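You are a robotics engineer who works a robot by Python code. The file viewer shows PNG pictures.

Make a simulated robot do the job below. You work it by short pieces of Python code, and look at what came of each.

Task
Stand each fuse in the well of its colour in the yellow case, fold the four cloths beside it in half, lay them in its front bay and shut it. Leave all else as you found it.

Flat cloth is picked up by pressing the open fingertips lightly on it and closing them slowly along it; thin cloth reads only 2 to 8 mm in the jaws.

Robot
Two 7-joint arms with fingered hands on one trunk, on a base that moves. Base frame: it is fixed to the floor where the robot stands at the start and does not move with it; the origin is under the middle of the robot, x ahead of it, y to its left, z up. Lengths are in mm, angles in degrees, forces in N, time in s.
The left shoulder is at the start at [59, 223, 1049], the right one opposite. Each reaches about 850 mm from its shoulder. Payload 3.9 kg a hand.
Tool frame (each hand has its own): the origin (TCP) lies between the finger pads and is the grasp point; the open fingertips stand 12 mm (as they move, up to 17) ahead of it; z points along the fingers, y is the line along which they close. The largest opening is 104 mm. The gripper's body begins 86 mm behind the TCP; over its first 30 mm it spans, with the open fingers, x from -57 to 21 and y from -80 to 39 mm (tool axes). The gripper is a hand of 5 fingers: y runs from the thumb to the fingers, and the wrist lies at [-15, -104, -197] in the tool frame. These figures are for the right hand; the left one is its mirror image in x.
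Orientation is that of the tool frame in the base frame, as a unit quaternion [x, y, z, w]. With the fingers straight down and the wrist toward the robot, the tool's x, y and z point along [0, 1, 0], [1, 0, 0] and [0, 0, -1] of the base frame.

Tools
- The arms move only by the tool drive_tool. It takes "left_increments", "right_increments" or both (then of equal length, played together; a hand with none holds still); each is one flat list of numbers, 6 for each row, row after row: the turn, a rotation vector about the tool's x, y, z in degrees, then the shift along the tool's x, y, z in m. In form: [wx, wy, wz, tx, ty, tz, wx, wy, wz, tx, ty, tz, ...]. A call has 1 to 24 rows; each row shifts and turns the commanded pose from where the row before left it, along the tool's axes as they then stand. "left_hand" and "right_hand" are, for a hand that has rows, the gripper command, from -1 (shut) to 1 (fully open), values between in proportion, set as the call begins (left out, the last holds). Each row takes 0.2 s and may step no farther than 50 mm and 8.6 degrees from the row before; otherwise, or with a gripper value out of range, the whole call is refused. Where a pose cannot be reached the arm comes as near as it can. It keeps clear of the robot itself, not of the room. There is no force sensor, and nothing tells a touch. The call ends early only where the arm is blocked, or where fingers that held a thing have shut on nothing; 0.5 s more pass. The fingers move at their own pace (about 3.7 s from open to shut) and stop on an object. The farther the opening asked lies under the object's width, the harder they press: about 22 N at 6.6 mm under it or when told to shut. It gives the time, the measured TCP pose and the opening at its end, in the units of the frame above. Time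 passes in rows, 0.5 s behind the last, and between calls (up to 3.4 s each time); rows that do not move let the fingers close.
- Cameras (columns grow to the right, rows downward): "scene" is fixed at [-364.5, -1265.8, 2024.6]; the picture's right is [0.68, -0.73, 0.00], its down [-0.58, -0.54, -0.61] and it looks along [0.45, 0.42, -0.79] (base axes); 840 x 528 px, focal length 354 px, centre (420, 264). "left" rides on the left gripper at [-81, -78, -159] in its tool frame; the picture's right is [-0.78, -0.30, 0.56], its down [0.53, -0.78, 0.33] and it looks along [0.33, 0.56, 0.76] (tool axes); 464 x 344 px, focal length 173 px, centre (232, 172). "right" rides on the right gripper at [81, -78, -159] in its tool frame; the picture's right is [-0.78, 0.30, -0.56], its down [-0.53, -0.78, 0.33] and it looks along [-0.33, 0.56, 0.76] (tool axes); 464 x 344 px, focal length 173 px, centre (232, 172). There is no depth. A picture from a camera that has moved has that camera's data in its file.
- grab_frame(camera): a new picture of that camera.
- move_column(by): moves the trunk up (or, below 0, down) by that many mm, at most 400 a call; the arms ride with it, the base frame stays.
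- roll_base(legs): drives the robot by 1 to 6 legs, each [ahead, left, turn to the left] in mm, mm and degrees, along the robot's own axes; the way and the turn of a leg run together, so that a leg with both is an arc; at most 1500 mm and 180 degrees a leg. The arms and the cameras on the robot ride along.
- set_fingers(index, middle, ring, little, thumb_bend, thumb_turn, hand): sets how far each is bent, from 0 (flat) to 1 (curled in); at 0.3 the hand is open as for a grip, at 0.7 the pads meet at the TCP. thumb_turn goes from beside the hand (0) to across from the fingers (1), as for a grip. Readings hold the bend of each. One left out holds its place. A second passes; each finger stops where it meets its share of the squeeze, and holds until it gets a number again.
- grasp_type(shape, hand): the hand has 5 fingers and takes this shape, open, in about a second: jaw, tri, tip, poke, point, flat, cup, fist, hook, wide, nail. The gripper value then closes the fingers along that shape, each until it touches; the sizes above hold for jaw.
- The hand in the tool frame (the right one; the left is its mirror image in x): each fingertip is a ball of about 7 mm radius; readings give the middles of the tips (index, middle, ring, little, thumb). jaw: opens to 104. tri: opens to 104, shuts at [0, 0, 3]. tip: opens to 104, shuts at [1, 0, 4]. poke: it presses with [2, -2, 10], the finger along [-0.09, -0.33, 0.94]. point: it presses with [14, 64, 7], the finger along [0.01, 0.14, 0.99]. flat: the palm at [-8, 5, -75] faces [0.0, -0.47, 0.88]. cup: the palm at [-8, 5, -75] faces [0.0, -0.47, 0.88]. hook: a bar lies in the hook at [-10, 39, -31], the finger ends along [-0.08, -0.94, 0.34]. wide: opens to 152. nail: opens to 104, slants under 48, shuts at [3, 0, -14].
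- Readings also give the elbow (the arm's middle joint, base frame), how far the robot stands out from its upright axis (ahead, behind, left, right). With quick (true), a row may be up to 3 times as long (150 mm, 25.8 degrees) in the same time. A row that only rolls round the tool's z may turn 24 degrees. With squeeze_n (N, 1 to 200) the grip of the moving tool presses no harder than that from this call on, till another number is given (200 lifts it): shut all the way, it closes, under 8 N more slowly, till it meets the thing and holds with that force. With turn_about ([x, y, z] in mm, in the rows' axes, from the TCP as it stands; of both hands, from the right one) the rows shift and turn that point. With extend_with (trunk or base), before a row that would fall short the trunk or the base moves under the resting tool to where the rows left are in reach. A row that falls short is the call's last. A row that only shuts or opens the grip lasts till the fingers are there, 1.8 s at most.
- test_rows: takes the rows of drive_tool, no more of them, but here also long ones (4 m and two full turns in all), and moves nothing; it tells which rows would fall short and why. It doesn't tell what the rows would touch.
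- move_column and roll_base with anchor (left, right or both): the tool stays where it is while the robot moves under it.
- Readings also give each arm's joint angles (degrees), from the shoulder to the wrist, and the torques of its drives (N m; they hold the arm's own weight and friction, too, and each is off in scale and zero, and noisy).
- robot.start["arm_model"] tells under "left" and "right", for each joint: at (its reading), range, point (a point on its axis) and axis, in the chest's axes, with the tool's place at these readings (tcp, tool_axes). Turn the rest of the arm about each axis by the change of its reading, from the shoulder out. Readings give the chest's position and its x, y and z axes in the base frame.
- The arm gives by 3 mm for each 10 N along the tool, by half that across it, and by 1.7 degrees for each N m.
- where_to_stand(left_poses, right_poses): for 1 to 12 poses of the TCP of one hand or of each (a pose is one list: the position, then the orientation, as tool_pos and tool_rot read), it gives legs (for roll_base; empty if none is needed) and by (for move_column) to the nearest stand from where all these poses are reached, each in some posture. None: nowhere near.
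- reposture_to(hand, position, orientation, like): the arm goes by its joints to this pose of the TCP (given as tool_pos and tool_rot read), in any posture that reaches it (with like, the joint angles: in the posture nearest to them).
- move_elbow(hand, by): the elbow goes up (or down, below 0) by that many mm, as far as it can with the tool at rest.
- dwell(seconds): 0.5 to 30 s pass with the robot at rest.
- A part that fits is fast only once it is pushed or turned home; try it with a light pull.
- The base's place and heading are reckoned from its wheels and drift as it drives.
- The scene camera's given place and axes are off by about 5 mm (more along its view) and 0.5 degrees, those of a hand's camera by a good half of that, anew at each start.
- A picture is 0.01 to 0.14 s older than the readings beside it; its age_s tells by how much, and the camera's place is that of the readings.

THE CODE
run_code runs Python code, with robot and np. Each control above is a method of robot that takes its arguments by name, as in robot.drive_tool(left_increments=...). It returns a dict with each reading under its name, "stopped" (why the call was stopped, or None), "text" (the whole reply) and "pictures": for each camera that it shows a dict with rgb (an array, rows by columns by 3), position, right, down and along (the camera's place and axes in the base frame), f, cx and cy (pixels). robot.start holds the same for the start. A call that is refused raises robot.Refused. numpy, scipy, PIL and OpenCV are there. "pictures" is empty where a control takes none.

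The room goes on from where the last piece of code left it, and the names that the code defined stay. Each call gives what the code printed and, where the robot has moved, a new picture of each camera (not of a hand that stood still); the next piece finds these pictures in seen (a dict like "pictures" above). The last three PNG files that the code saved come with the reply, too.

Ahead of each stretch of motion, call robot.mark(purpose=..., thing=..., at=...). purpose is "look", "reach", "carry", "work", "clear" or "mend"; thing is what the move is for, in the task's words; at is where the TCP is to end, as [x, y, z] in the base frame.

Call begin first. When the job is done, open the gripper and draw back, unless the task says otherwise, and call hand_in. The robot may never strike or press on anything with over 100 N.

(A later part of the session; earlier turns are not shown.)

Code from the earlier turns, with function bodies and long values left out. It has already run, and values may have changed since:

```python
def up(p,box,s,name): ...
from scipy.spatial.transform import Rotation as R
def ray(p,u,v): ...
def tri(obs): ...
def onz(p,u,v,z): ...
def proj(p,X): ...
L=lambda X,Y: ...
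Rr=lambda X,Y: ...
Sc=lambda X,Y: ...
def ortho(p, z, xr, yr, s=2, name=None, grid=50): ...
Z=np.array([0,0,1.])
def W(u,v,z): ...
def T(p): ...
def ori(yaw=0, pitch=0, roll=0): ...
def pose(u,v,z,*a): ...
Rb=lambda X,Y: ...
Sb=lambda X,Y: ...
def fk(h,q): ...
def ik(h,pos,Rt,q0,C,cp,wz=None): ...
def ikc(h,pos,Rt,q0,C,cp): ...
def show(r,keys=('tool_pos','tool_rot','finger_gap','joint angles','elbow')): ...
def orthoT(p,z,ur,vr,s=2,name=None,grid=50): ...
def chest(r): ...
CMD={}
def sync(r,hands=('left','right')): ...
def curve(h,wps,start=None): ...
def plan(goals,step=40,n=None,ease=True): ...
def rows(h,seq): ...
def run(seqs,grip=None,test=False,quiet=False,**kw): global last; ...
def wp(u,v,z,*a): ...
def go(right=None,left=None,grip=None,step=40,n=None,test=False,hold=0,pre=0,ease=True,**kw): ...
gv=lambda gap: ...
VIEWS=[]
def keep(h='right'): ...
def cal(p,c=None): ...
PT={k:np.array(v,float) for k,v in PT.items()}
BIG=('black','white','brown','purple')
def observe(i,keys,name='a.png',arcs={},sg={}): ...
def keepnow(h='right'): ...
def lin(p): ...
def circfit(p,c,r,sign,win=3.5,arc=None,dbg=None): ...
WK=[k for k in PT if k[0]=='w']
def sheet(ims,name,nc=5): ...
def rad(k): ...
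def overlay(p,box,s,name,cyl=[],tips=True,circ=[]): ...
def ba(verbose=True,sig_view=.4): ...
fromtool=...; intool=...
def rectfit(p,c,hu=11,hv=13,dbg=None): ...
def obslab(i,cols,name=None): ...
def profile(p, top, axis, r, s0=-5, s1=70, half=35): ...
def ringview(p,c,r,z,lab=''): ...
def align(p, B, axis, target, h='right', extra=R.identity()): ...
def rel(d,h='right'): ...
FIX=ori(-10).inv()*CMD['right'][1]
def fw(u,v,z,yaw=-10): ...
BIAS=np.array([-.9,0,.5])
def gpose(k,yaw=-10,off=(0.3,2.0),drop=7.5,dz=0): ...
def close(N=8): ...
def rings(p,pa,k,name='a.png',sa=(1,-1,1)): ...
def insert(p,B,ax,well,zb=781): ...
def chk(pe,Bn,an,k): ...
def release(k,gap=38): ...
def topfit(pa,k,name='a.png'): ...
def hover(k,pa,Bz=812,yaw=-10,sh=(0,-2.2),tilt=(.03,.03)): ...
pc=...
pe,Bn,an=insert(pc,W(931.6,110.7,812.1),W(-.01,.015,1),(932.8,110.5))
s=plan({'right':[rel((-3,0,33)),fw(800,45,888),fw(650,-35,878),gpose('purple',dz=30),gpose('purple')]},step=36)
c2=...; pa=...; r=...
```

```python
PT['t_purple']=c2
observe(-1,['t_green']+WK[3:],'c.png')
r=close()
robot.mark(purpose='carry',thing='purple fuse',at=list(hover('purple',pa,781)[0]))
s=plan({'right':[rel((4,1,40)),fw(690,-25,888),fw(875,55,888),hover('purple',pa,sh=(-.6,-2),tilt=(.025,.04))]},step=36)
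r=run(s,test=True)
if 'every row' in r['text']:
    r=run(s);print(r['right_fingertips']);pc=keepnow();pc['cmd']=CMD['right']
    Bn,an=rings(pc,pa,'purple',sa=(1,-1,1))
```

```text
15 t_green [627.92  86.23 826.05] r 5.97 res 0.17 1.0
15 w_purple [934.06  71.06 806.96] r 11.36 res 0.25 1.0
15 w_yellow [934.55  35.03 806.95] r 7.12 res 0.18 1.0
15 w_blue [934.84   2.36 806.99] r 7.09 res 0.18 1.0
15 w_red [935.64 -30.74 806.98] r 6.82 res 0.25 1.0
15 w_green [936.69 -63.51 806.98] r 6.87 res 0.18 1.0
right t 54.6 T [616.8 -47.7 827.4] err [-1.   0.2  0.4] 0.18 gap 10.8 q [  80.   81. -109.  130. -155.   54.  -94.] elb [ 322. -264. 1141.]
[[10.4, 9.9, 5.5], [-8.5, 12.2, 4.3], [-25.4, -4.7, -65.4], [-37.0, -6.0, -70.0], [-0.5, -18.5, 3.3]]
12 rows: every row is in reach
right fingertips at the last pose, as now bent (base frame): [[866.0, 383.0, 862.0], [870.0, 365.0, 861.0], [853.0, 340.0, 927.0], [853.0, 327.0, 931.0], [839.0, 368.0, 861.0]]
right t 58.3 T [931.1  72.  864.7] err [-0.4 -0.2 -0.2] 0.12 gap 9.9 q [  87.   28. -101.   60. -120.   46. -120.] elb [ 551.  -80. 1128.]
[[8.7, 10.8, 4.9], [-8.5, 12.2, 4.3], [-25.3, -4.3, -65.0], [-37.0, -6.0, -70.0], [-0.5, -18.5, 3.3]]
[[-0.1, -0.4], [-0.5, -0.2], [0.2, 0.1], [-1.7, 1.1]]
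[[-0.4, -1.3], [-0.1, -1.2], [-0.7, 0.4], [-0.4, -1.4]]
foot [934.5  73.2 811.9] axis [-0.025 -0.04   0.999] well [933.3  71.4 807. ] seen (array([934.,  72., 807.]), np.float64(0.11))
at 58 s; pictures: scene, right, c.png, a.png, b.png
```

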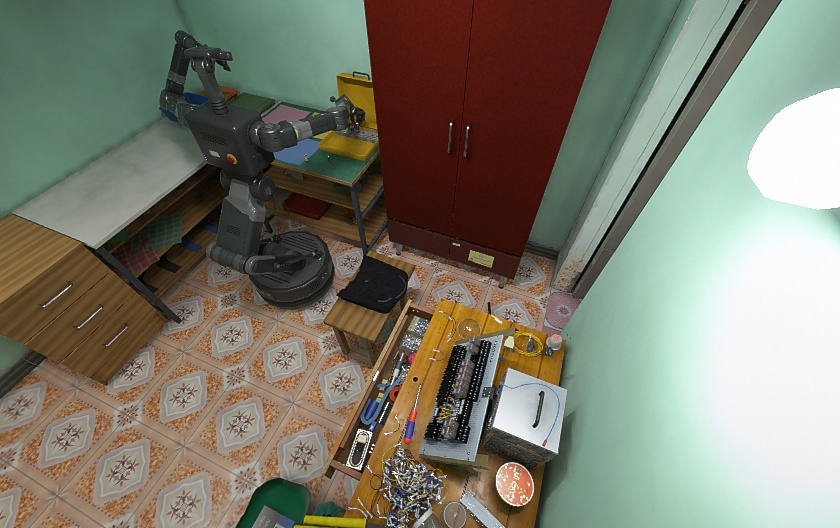

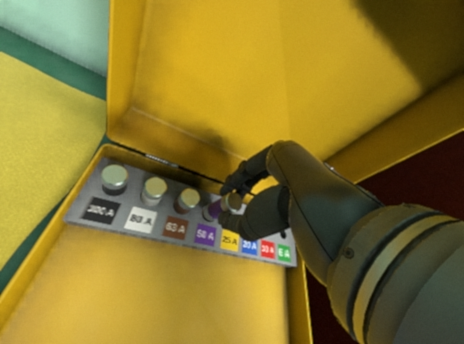

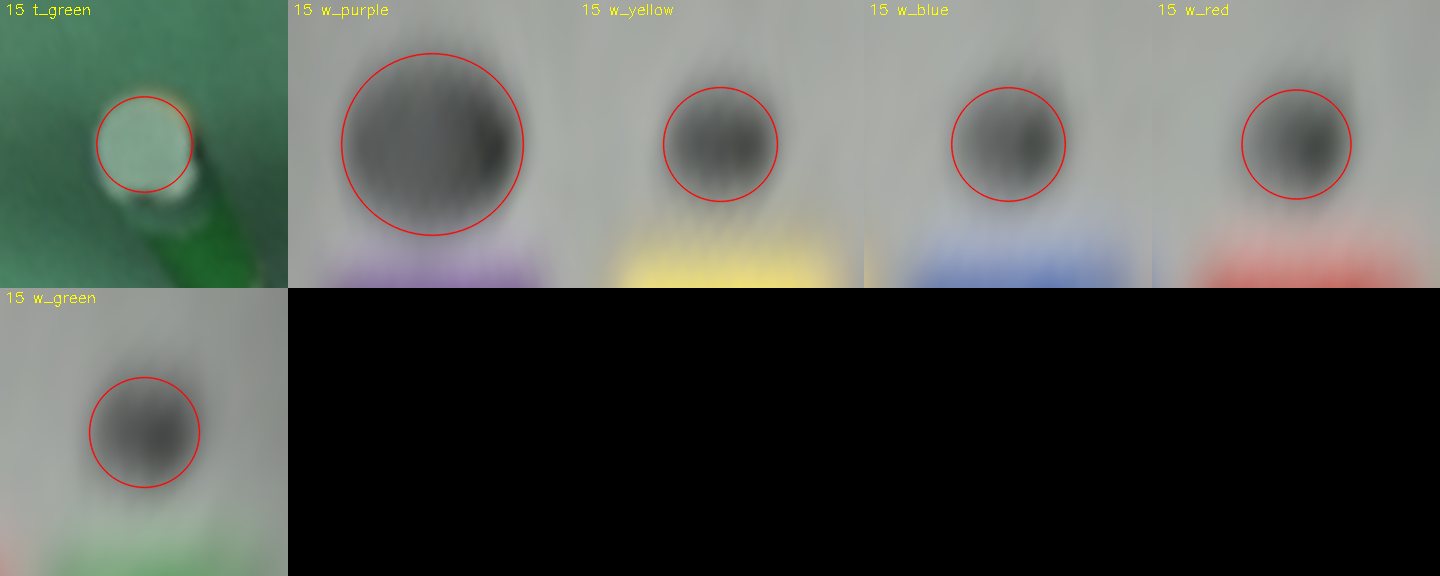

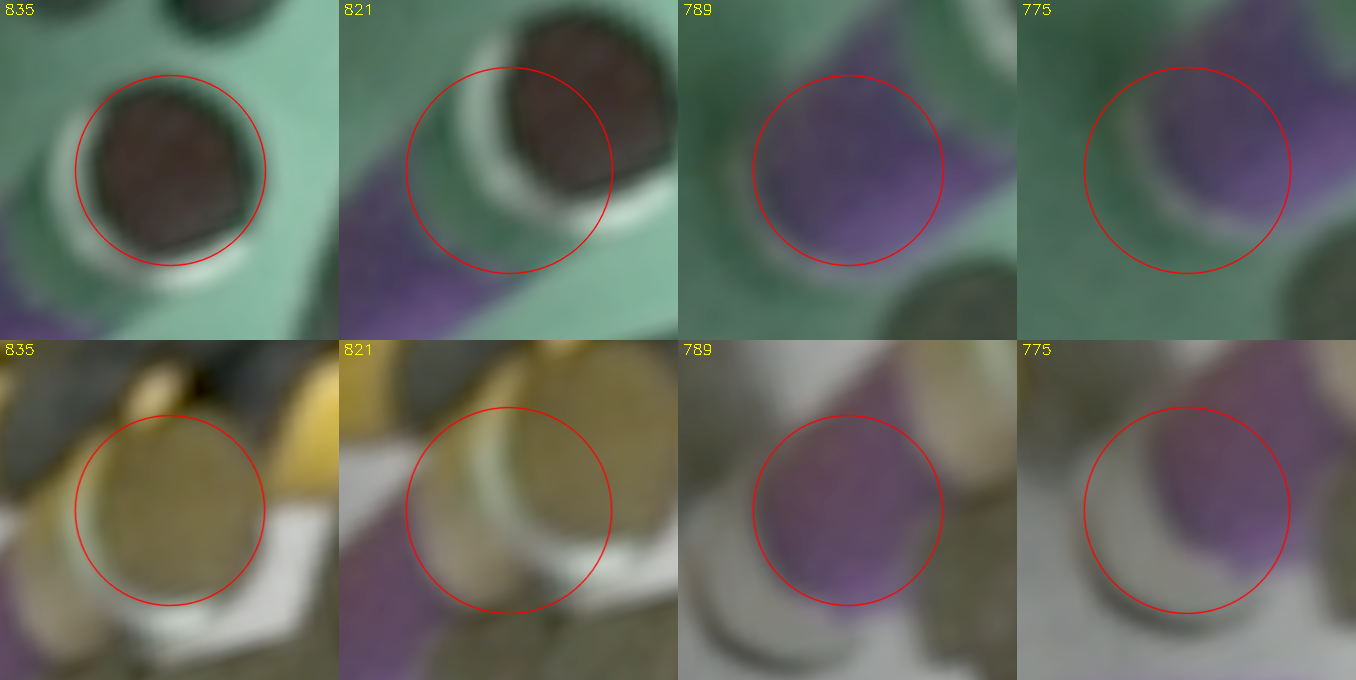

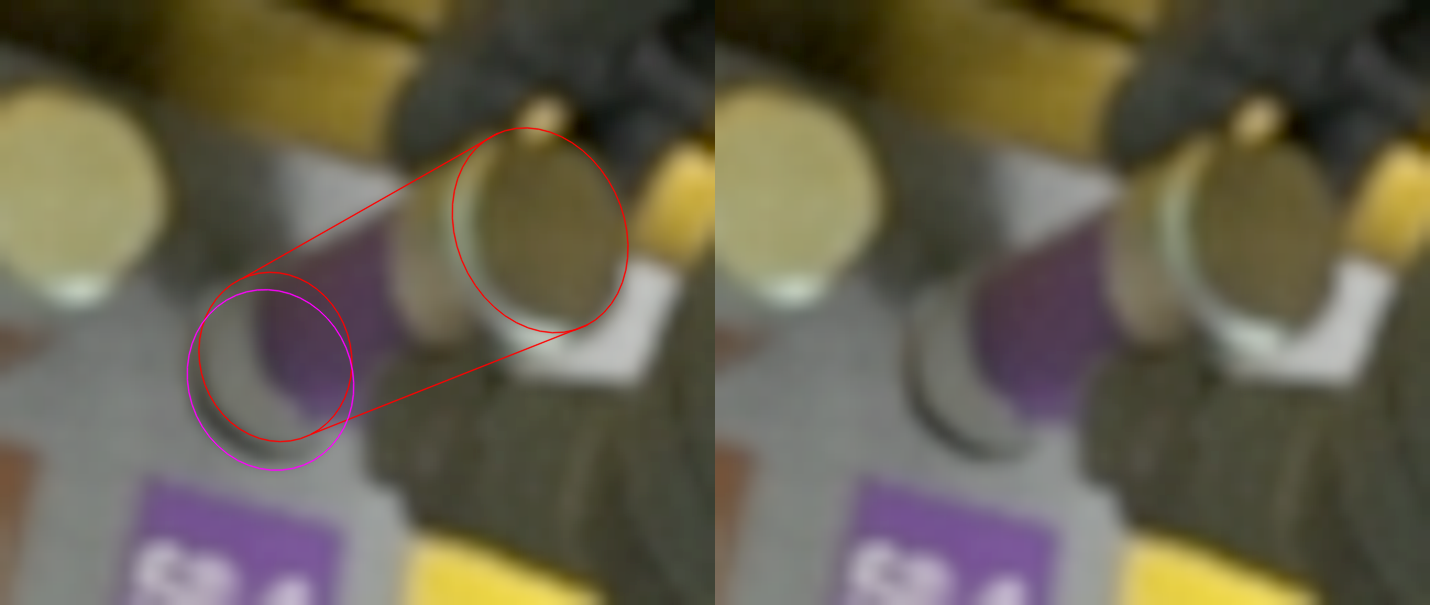

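```python
pe,Bn,an=insert(pc,W(933.5,73.1,811.9),W(-.007,-.055,1),(933.5,71.3))
chk(pe,Bn,an,'purple')
s=ba()
```

```text
right t 60.4 T [931.3  73.3 835. ] err [-0.5 -0.   1. ] 0.16 gap 9.9 q [  85.   25. -102.   56. -123.   45. -118.] elb [ 555.  -64. 1115.]
[[8.7, 10.8, 4.9], [-8.1, 11.0, 4.1], [-25.3, -4.3, -65.0], [-37.0, -6.0, -70.0], [-0.6, -19.4, 3.4]]
[933.4  71.4 782.2]
cal [ 0.15 -0.07 -0.33  0.45 -0.6  -0.09] sd [0.1  0.08 0.11 2.19 2.2  2.24] rms px 0.084
t_black [632.5 128.7 836.6] [2.3 2.3 2.6]
t_green [627.6  86.6 826.4] [2.3 2.2 2.4]
t_purple [619.4 -48.  834.8] [ 2.5 10.2 17.3]
t_white [574.8 114.3 835.2] [2.2 2.3 2.7]
t_yellow [582.2 215.  826.5] [2.2 2.2 4.4]
w_black [931.3 188.7 807.2] [2.2 2.4 2.3]
w_blue [934.8   3.1 807.3] [2.5 2.4 2.3]
w_brown [933.  110.6 807.3] [2.3 2.4 2.3]
w_green [936.2 -62.7 807.3] [2.6 2.4 2.3]
w_purple [933.6  71.8 807.3] [2.4 2.4 2.3]
w_red [935.8 -30.  807.3] [2.5 2.4 2.3]
w_white [931.6 149.8 807.3] [2.3 2.4 2.3]
w_yellow [934.2  35.9 807.3] [2.4 2.4 2.3]
wl_black [903.2 188.1 807.3] [2.2 2.3 2.3]
wl_white [904.3 149.6 807.4] [2.2 2.3 2.3]
at 60 s; pictures: scene, right, a.png
```

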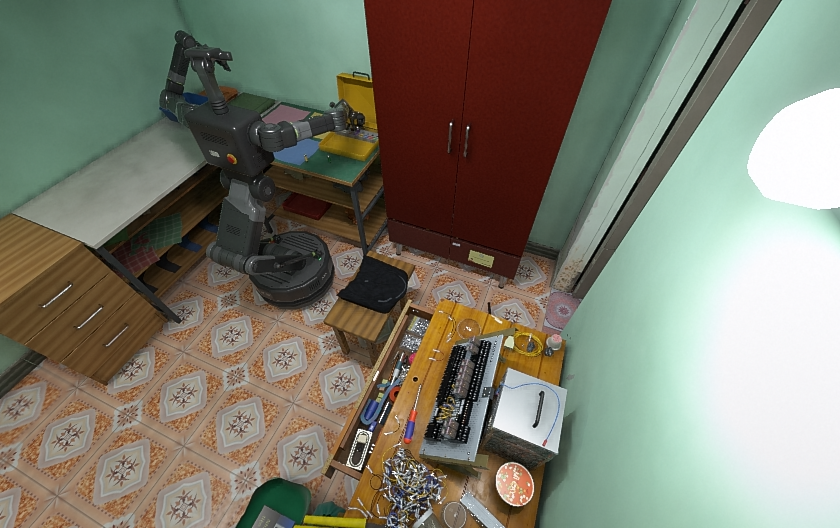

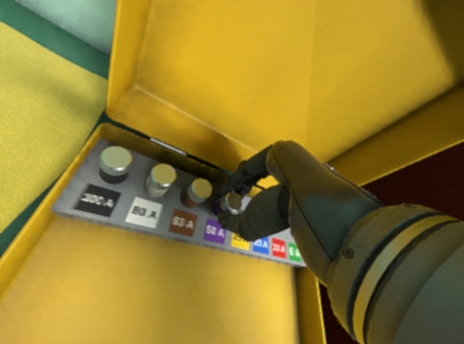

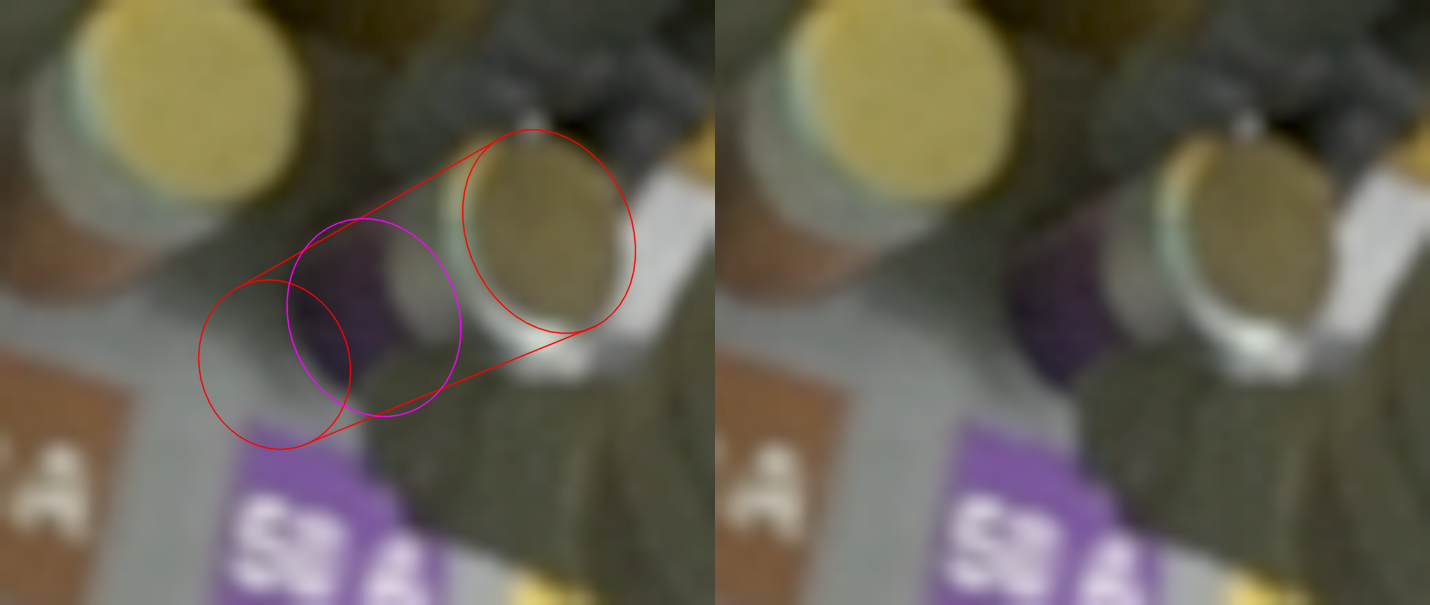

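```python
r=release('purple')
PT['t_yellow'][2]=826
gy=dict(yaw=5,off=(0.2,2.6),drop=7)
robot.mark(purpose='reach',thing='yellow fuse',at=list(gpose('yellow',**gy)[0]))
s=plan({'right':[rel((-3,0,33)),fw(800,125,885,-5),fw(615,202,872,5),gpose('yellow',dz=28,**gy),gpose('yellow',**gy)]},step=36)
r=run(s,test=True)
def topfit(pa,k,name='a.png'):
    big=k in BIG;L_=60 if big else 51;rc=10.3 if big else 6.3;d=[]
    c=np.array([*PT['t_'+k][:2],775+L_]);o=circfit(pa,c,rc-.8,-1,dbg=d);print(k,'top',o)
    c2=o[0]+[.1,.4,0]
    im=overlay(pa,(190,170,260,240),10,None,cyl=[(W(*c2),W(*c2)-L_*Z,rc)])
    sheet([im,overlay(pa,(190,170,260,240),10,None,tips=False)],name,2)
    print('in tool',intool(pa,W(*c2[:2],pa['tcp'][2]-3.5)).round(1));return c2
if 'every row' in r['text']:
    r=run(s,grip={'right':gv(32)})
    pa=keepnow();c2=topfit(pa,'yellow')
```

```text
right t 62.1 T [931.   73.2 833.9] err [-0.8 -0.1 -0.1] 0.16 gap 36.0 q [  85.   25. -102.   56. -123.   45. -118.] elb [ 555.  -64. 1115.]
14 rows: every row is in reach
right fingertips at the last pose, as now bent (base frame): [[499.0, 411.0, 816.0], [505.0, 395.0, 815.0], [482.0, 363.0, 874.0], [485.0, 351.0, 880.0], [453.0, 381.0, 815.0]]
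right t 65.3 T [579.2 214.4 819.1] err [-1.3 -0.1  0.6] 0.18 gap 31.9 q [  80.   33. -113.  133. -158.   84.  -72.] elb [ 530. -107. 1091.]
yellow top (array([582.62095006, 216.09019614, 826.        ]), np.float64(5.169010079548536), np.float64(0.13321634640415958), np.float64(0.7333333333333333))
in tool [1.6 3.6 3.7]
at 65 s; pictures: scene, right, a.png
```

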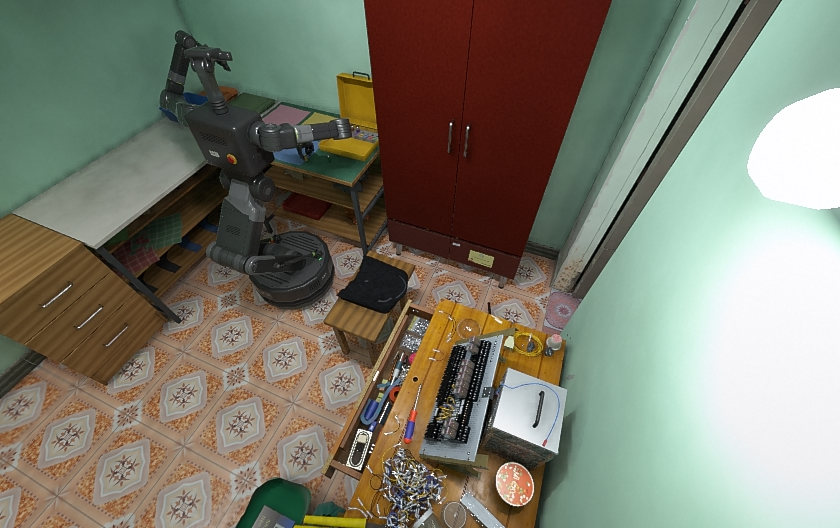

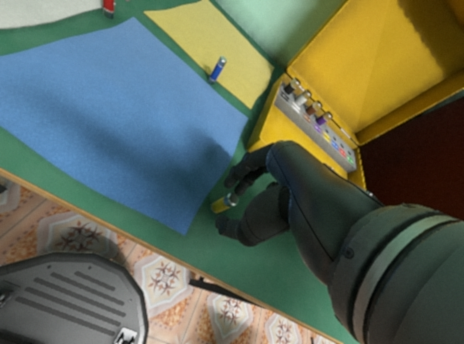

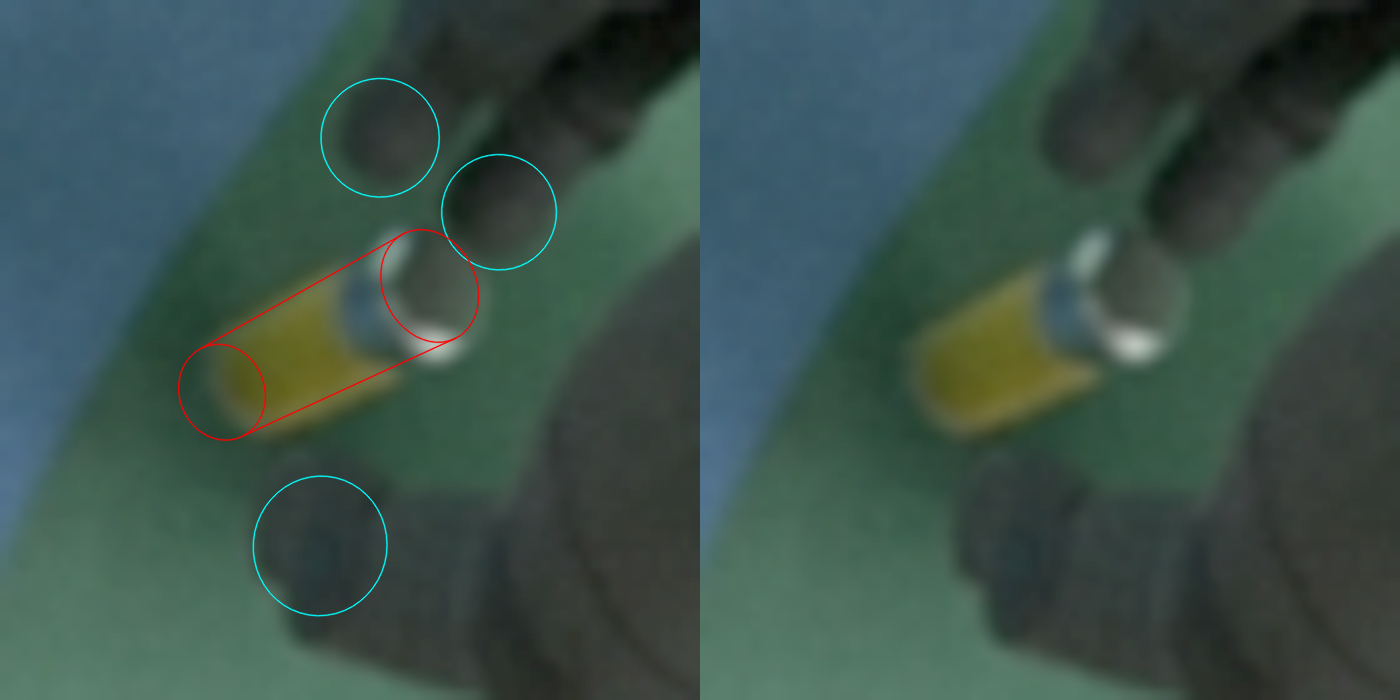

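```python
r=close(5)
pb=keepnow()
c2=PT['t_yellow']
sheet([overlay(x,(190,170,260,240),10,None,cyl=[(W(*c2),W(*c2)-51*Z,6.3)]) for x in (pa,pb)],'a.png',2)
```

```text
right t 67.5 T [579.  214.9 819.1] err [-1.5  0.3  0.6] 0.18 gap 2.1 q [  80.   33. -113.  133. -158.   84.  -72.] elb [ 530. -107. 1091.]
[[10.7, 8.8, 5.6], [-9.0, 4.6, 2.6], [-23.6, -7.2, -61.6], [-35.4, -8.3, -66.2], [-0.7, -13.1, 3.3]]
at 67 s; pictures: scene, right, a.png
```

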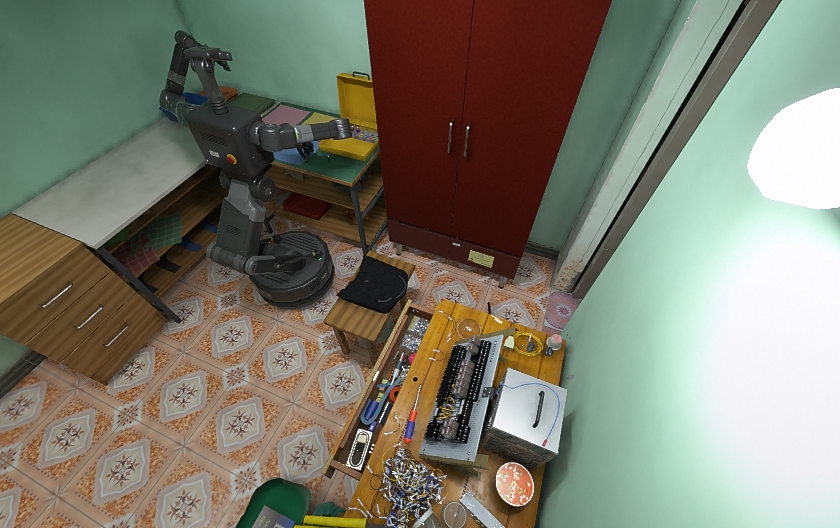

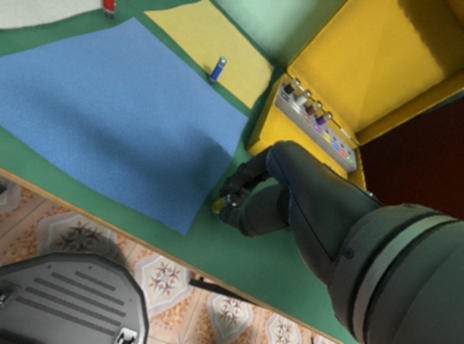

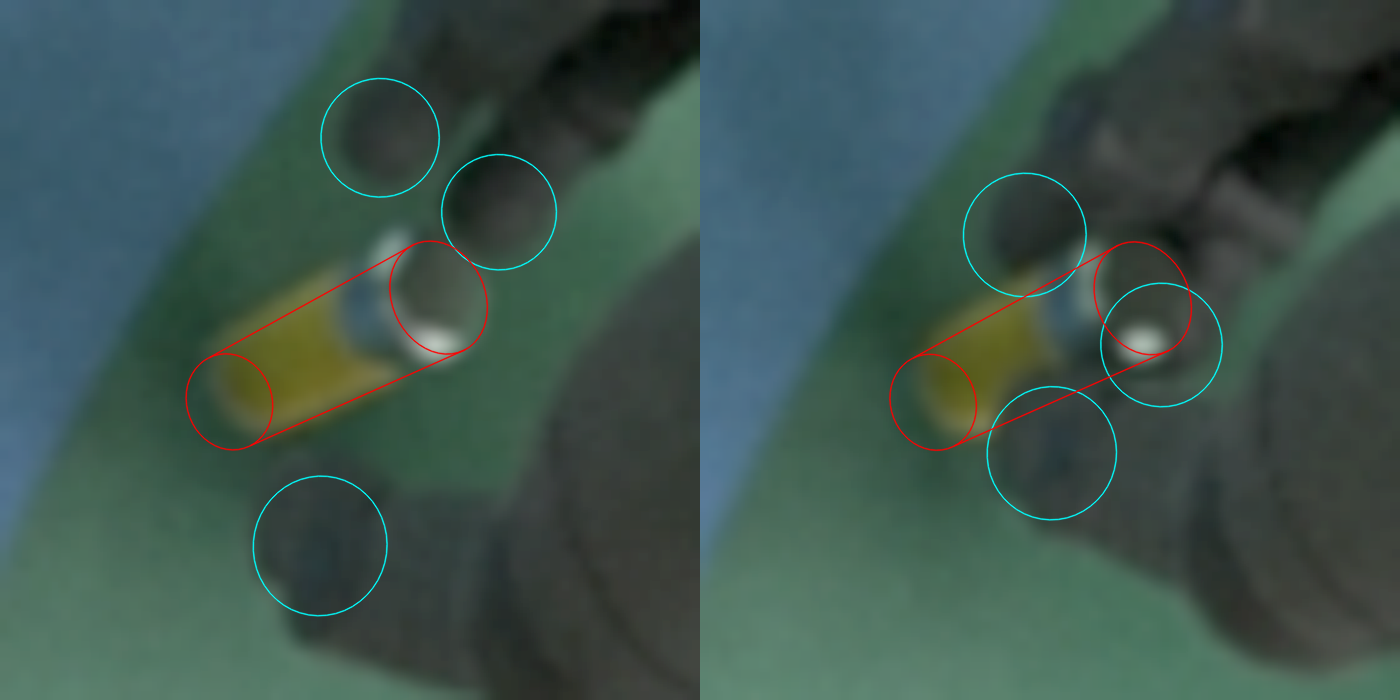

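```python
def rings(p,pa,k,name='a.png',sa=(1,-1,1)):
    big=k in BIG;L_=60 if big else 51;cap=14 if big else 10;rc=10.3 if big else 6.3
    c0=PT['t_'+k][:2];ims=[]
    for p_ in (pa,p):
        out=[]
        for z,r_,sg,arc in ((775+L_,rc-.8,0,None),(775+L_-cap,rc,sa[0],(80,190)),(775+cap,rc-.5,sa[1],(80,190)),(775,rc,sa[2],(80,190))):
            # seen in the frame of picture p, so both rows have the same view
            c=T(fromtool(p,intool(pa,W(*c0,z))))
            q=dict(p);q['rgb']=p_['rgb']
            o=circfit(q,c,r_,sg,arc=arc,win=2.6);out.append(None if o is None else (o[0][:2]-c[:2]).round(1).tolist())
            ims.append(ringview(q,c,r_,c[2],str(z)))
        print(out)
    sheet(ims,name,4)
    Bn=fromtool(p,intool(pa,W(*c0,775)));an=p['rot'].apply(pa['rot'].inv().apply(Z))
    o=circfit(p,PT['w_'+k],rc+.8,-1,arc=(70,185),win=2.5)
    print('foot',T(Bn).round(1),'axis',T(an).round(3),'well',PT['w_'+k].round(1),'seen',None if o is None else (o[0].round(1),round(o[2],2)))
    sheet([overlay(p,(195,182,245,228),14,None,cyl=[(Bn+L_*an,Bn,rc)],circ=[(W(*PT['w_'+k]),rc+.8)],tips=False),overlay(p,(195,182,245,228),14,None,tips=False)],'b.png',2)
    return Bn,an
hv=hover('yellow',pa,Bz=813,sh=(0,-.5),tilt=(0,0))
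robot.mark(purpose='carry',thing='yellow fuse',at=list(hv[0]-32*Z))
s=plan({'right':[rel((5,-1,36)),fw(660,185,878,2),fw(880,50,880,-10),hv]},step=36)
r=run(s,test=True)
if 'every row' in r['text']:
    r=run(s);print(r['right_fingertips']);pc=keepnow();pc['cmd']=CMD['right']
    Bn,an=rings(pc,pa,'yellow',sa=(-1,1,1))
```

```text
14 rows: every row is in reach
right fingertips at the last pose, as now bent (base frame): [[876.0, 350.0, 853.0], [875.0, 330.0, 854.0], [863.0, 310.0, 918.0], [864.0, 298.0, 922.0], [856.0, 336.0, 854.0]]
right t 70.8 T [931.4  37.  857.5] err [-0.8  0.4  0.4] 0.17 gap 1.9 q [  87.   30. -102.   57. -117.   45. -125.] elb [ 547.  -88. 1129.]
[[10.7, 8.8, 5.6], [-9.0, 4.6, 2.6], [-24.9, -4.5, -64.4], [-36.7, -5.8, -69.1], [0.2, -13.3, 3.3]]
[[0.4, -0.4], [0.3, 0.8], [0.1, 2.0], None]
[[1.5, -0.1], [0.4, 0.9], None, [0.2, 0.3]]
foot [934.4  36.8 813.4] axis [ 0. -0.  1.] well [934.2  35.9 807.3] seen (array([934.7,  36.3, 807.3]), np.float64(0.15))
at 71 s; pictures: scene, right, a.png, b.png
```

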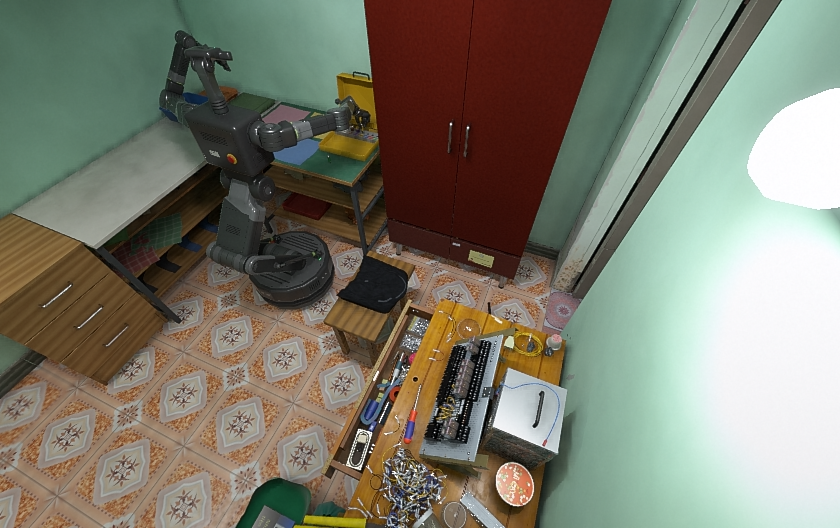

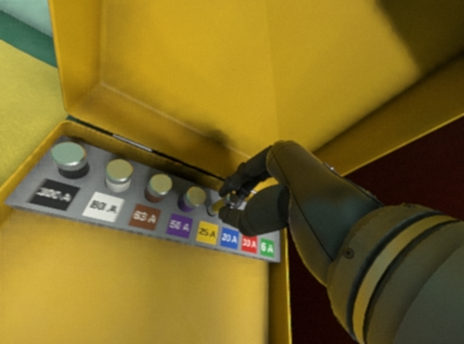

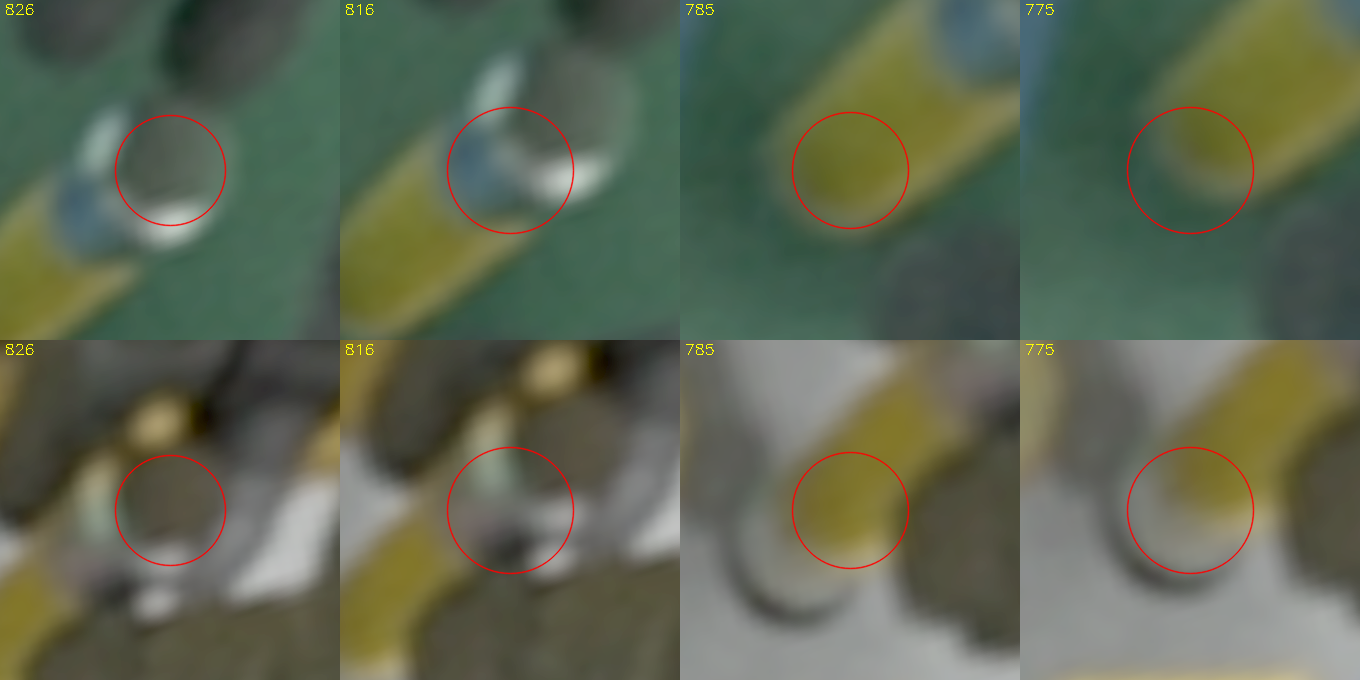

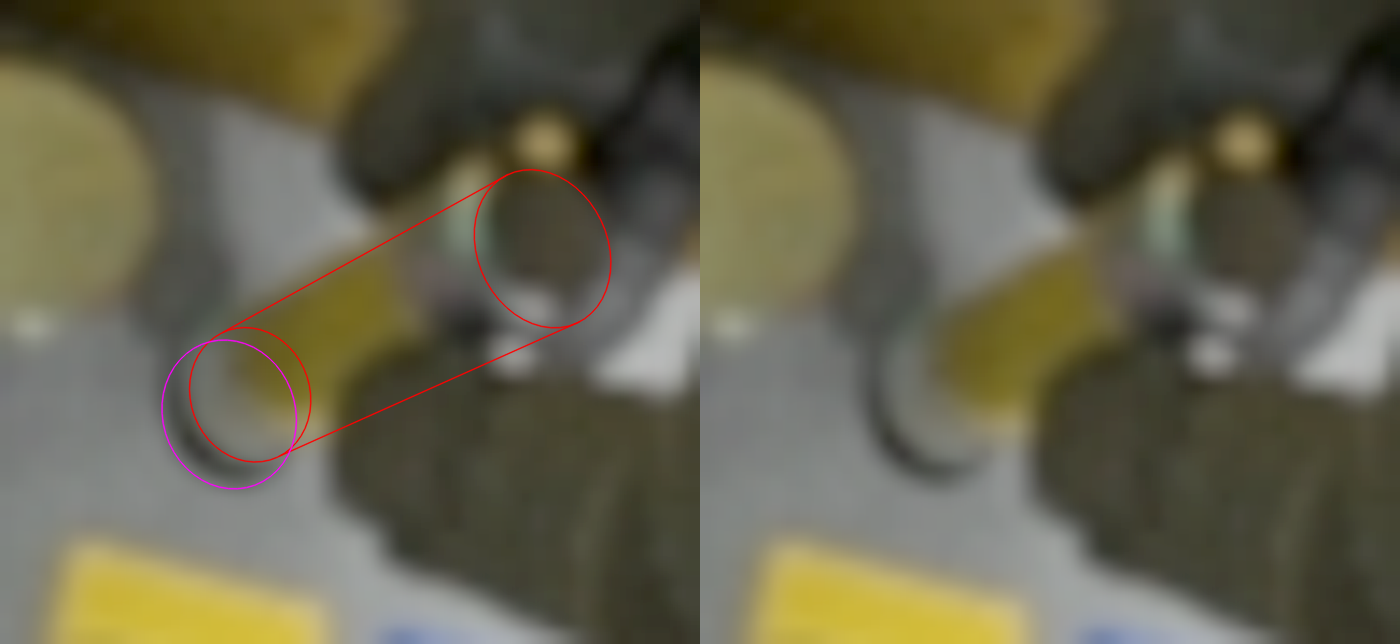

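```python
def chk(pe,Bn,an,k):
    big=k in BIG;L_=60 if big else 51;rc=10.3 if big else 6.3
    sheet([overlay(pe,(195,182,245,228),14,None,cyl=[(Bn+L_*an,Bn,rc)],circ=[(W(*PT['w_'+k]),rc+.8)],tips=False),overlay(pe,(195,182,245,228),14,None,tips=False)],'a.png',2)
pe,Bn,an=insert(pc,W(934.2,37.3,813.4),W(.02,-.005,1),(934.3,35.9),zb=782)
chk(pe,Bn,an,'yellow')
```

```text
right t 72.7 T [930.8  36.1 826.3] err [-0.6  0.7  0.7] 0.11 gap 1.9 q [  84.   29. -103.   56. -120.   41. -122.] elb [ 547.  -84. 1112.]
[[10.7, 8.8, 5.6], [-9.0, 4.6, 2.6], [-24.9, -4.5, -64.4], [-36.7, -5.8, -69.1], [0.2, -13.3, 3.3]]
[934.5  36.3 782.3]
at 73 s; pictures: scene, right, a.png
```

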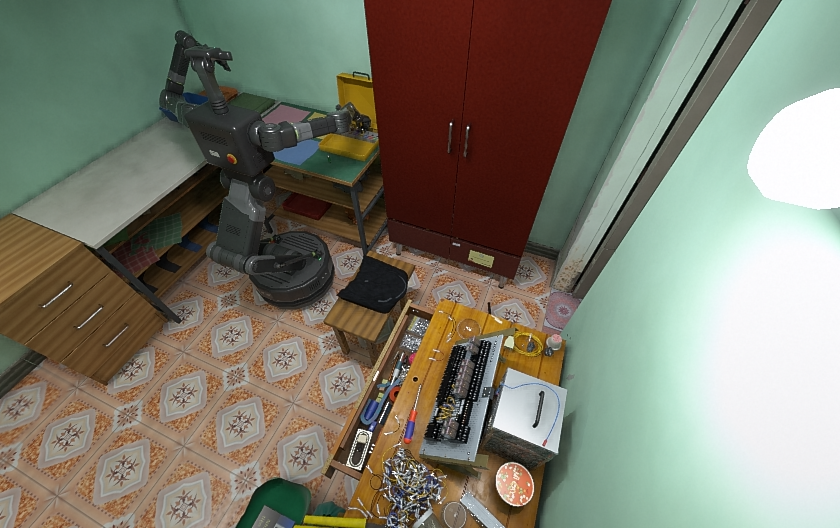

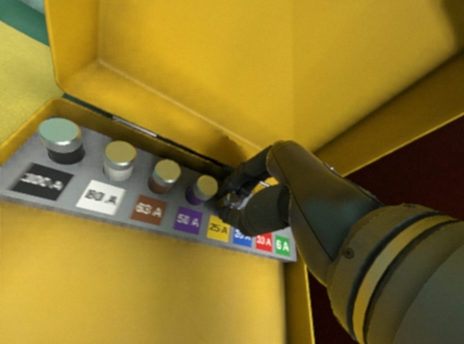

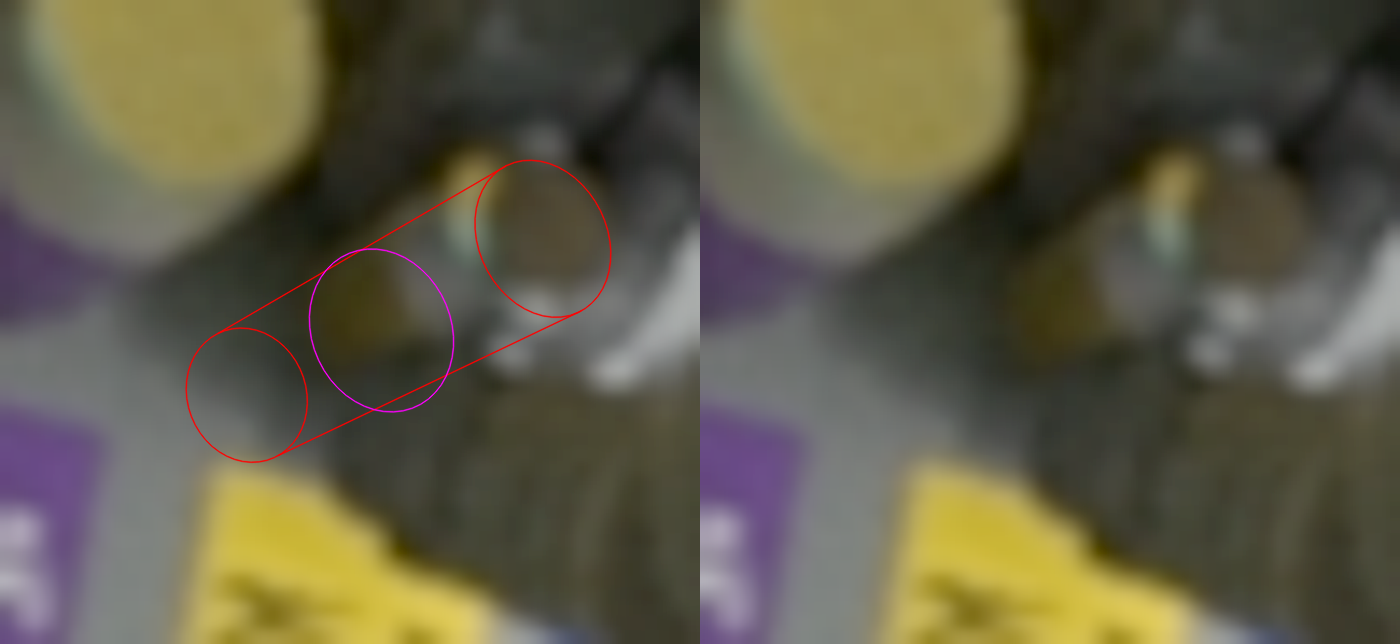

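```python
iy=[i for i,v in enumerate(VIEWS) if v is pa][0];print(iy,len(VIEWS))
sheet([orthoT(cal(VIEWS[i]),826,(775,815),(312,352),7,None,10) for i in (0,1,2,3,iy)]+[orthoT(cal(VIEWS[i]),776,(775,815),(312,352),7,None,10) for i in (0,1,2,3,iy)]+[orthoT(cal(VIEWS[i]),z,(730,770),(477,517),7,None,10) for i,z in ((0,826),(0,776),(iy,776),(iy,826))],'a.png',5)
```

```text
18 22
at 73 s; pictures: a.png
```

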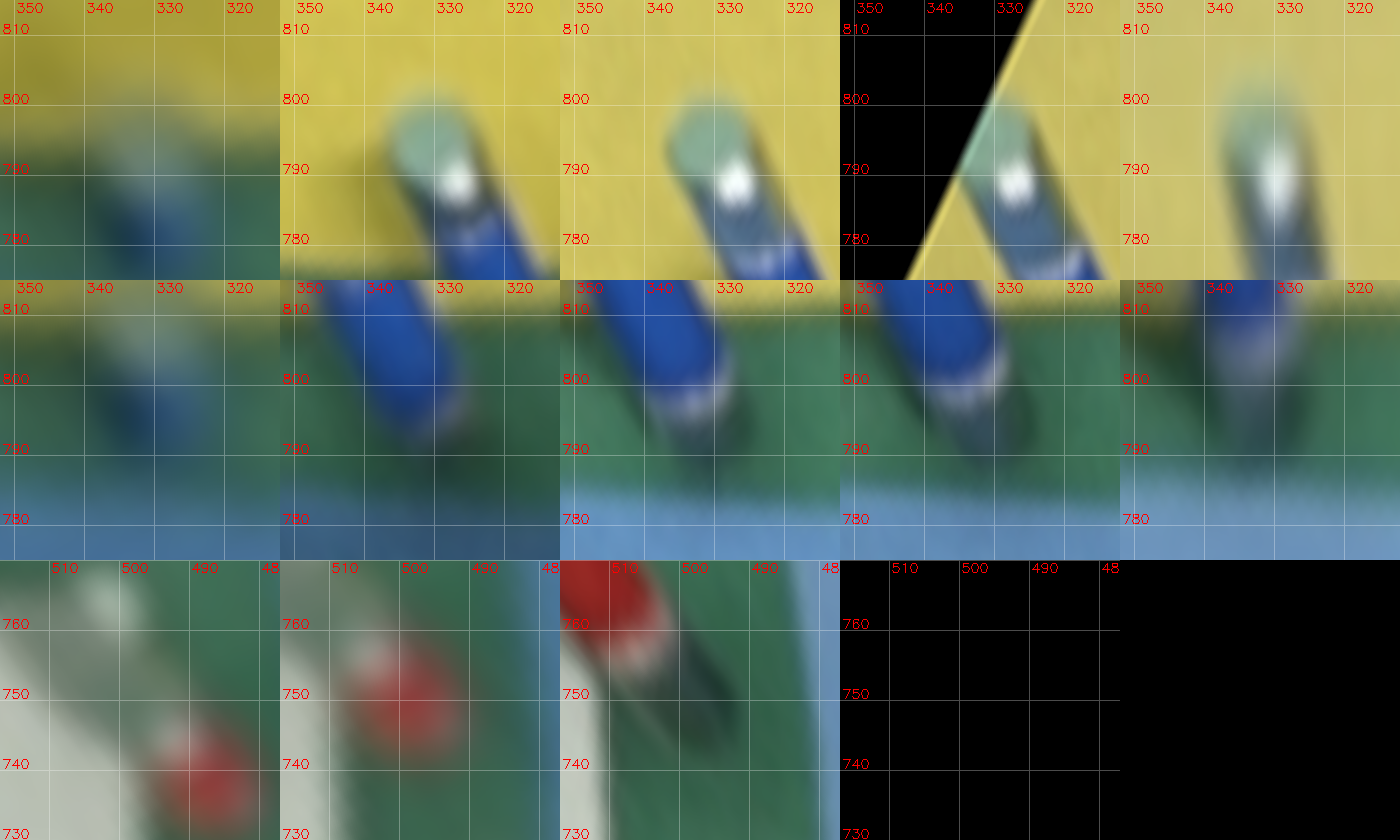

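```python
r=release('yellow',28)
PT['t_blue']=np.array([794.7,331,826.]);PT['t_red']=np.array([749,498.5,826.])
gy=dict(yaw=5,off=(0.2,2.6),drop=7)
robot.mark(purpose='reach',thing='blue fuse',at=list(gpose('blue',**gy)[0]))
s=plan({'right':[rel((-3,0,36)),fw(880,90,880,-7),fw(797,300,872,5),gpose('blue',dz=28,**gy),gpose('blue',**gy)]},step=36)
r=run(s,test=True)
def topview(pa,k):
    c2=PT['t_'+k];print('in tool',intool(pa,W(*c2[:2],pa['tcp'][2]-3.5)).round(1))
    sheet([overlay(pa,(190,170,260,240),10,None,cyl=[(W(*c2),W(*c2)-51*Z,6.3)]),overlay(pa,(190,170,260,240),10,None,tips=False)],'a.png',2)
if 'every row' in r['text']:
    r=run(s,grip={'right':gv(32)})
    pa=keepnow();topview(pa,'blue')
    sheet([orthoT(cal(pa),z,(730,770),(477,517),9,None,10) for z in (826,776)],'b.png',2)
```

```text
right t 74.5 T [931.1  35.8 825.5] err [-0.3  0.4 -0.1] 0.17 gap 25.6 q [  84.   29. -103.   55. -120.   41. -122.] elb [ 547.  -84. 1112.]
13 rows: every row is in reach
right fingertips at the last pose, as now bent (base frame): [[657.0, 588.0, 817.0], [664.0, 572.0, 816.0], [645.0, 543.0, 875.0], [647.0, 530.0, 879.0], [621.0, 563.0, 814.0]]
right t 77.7 T [791.5 331.6 818.6] err [-1.6  1.   0.1] 0.28 gap 28.8 q [  84.    9. -105.   79. -137.   60.  -94.] elb [ 576.   26. 1107.]
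in tool [-1.1  3.   3.6]
at 78 s; pictures: scene, right, a.png, b.png
```

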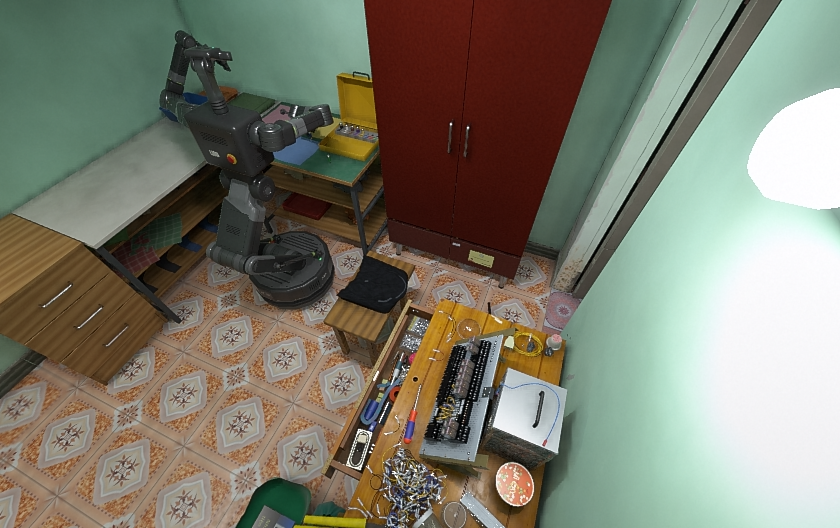

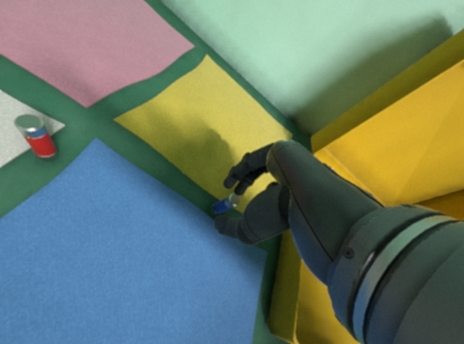

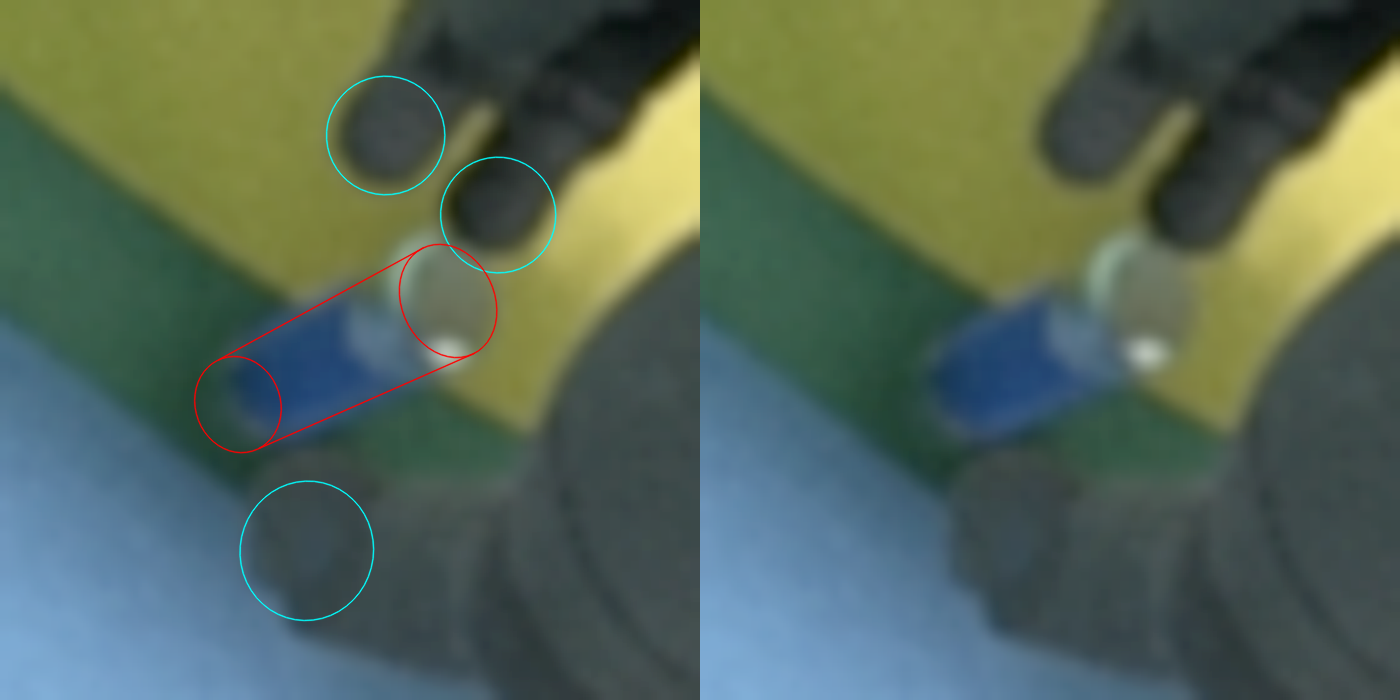

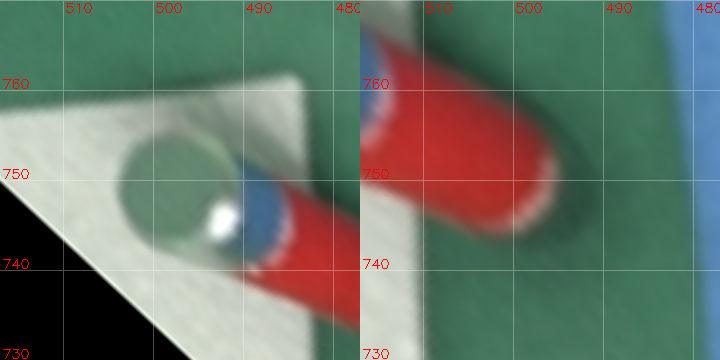

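```python
PT['t_blue']=np.array([794.8,331.4,826.]);PT['t_red']=np.array([749,497.7,826.])
r=close(5);t=np.array(r['right_fingertips'])
hv=hover('blue',pa,Bz=813,sh=(-.2,.6),tilt=(.015,0))
robot.mark(purpose='carry',thing='blue fuse',at=list(hv[0]-31*Z))
s=plan({'right':[rel((1,-4,38)),fw(810,260,880,2),fw(865,50,880,-8),fw(905,8,872,-10),hv]},step=36)
r=run(s,test=True)
if 'every row' in r['text'] and (t[0,1]+t[1,1])/2-t[4,1]>17:
    r=run(s);print(r['right_fingertips']);pc=keepnow();pc['cmd']=CMD['right']
    Bn,an=rings(pc,pa,'blue',sa=(1,-1,1))
```

```text
right t 79.7 T [792.2 331.  818.8] err [-0.8  0.4  0.3] 0.28 gap 1.5 q [  84.    9. -105.   79. -137.   59.  -94.] elb [ 576.   26. 1107.]
[[9.3, 10.9, 5.3], [-8.4, 9.6, 3.9], [-24.6, -6.0, -61.0], [-37.0, -6.4, -66.9], [-0.3, -11.1, 3.4]]
13 rows: every row is in reach
right fingertips at the last pose, as now bent (base frame): [[889.0, 318.0, 853.0], [889.0, 301.0, 853.0], [874.0, 278.0, 916.0], [875.0, 266.0, 921.0], [869.0, 306.0, 852.0]]
right t 83.0 T [931.    4.1 856.8] err [-1.   0.5  0.3] 0.24 gap 2.5 q [  87.   33. -102.   57. -116.   42. -128.] elb [ 538. -105. 1128.]
[[9.3, 10.9, 5.3], [-8.6, 8.6, 4.5], [-24.2, -5.4, -64.2], [-37.1, -5.9, -68.9], [0.7, -11.0, 2.9]]
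[[0.5, -1.0], [-0.6, 0.2], [0.9, 0.3], None]
[[4.9, -0.7], [3.3, -0.1], [1.2, -0.6], [1.2, -0.7]]
foot [934.9   3.  813.3] axis [-0.018  0.003  1.   ] well [934.8   3.1 807.3] seen (array([935.6,   3.1, 807.3]), np.float64(0.07))
at 83 s; pictures: scene, right, a.png, b.png
```

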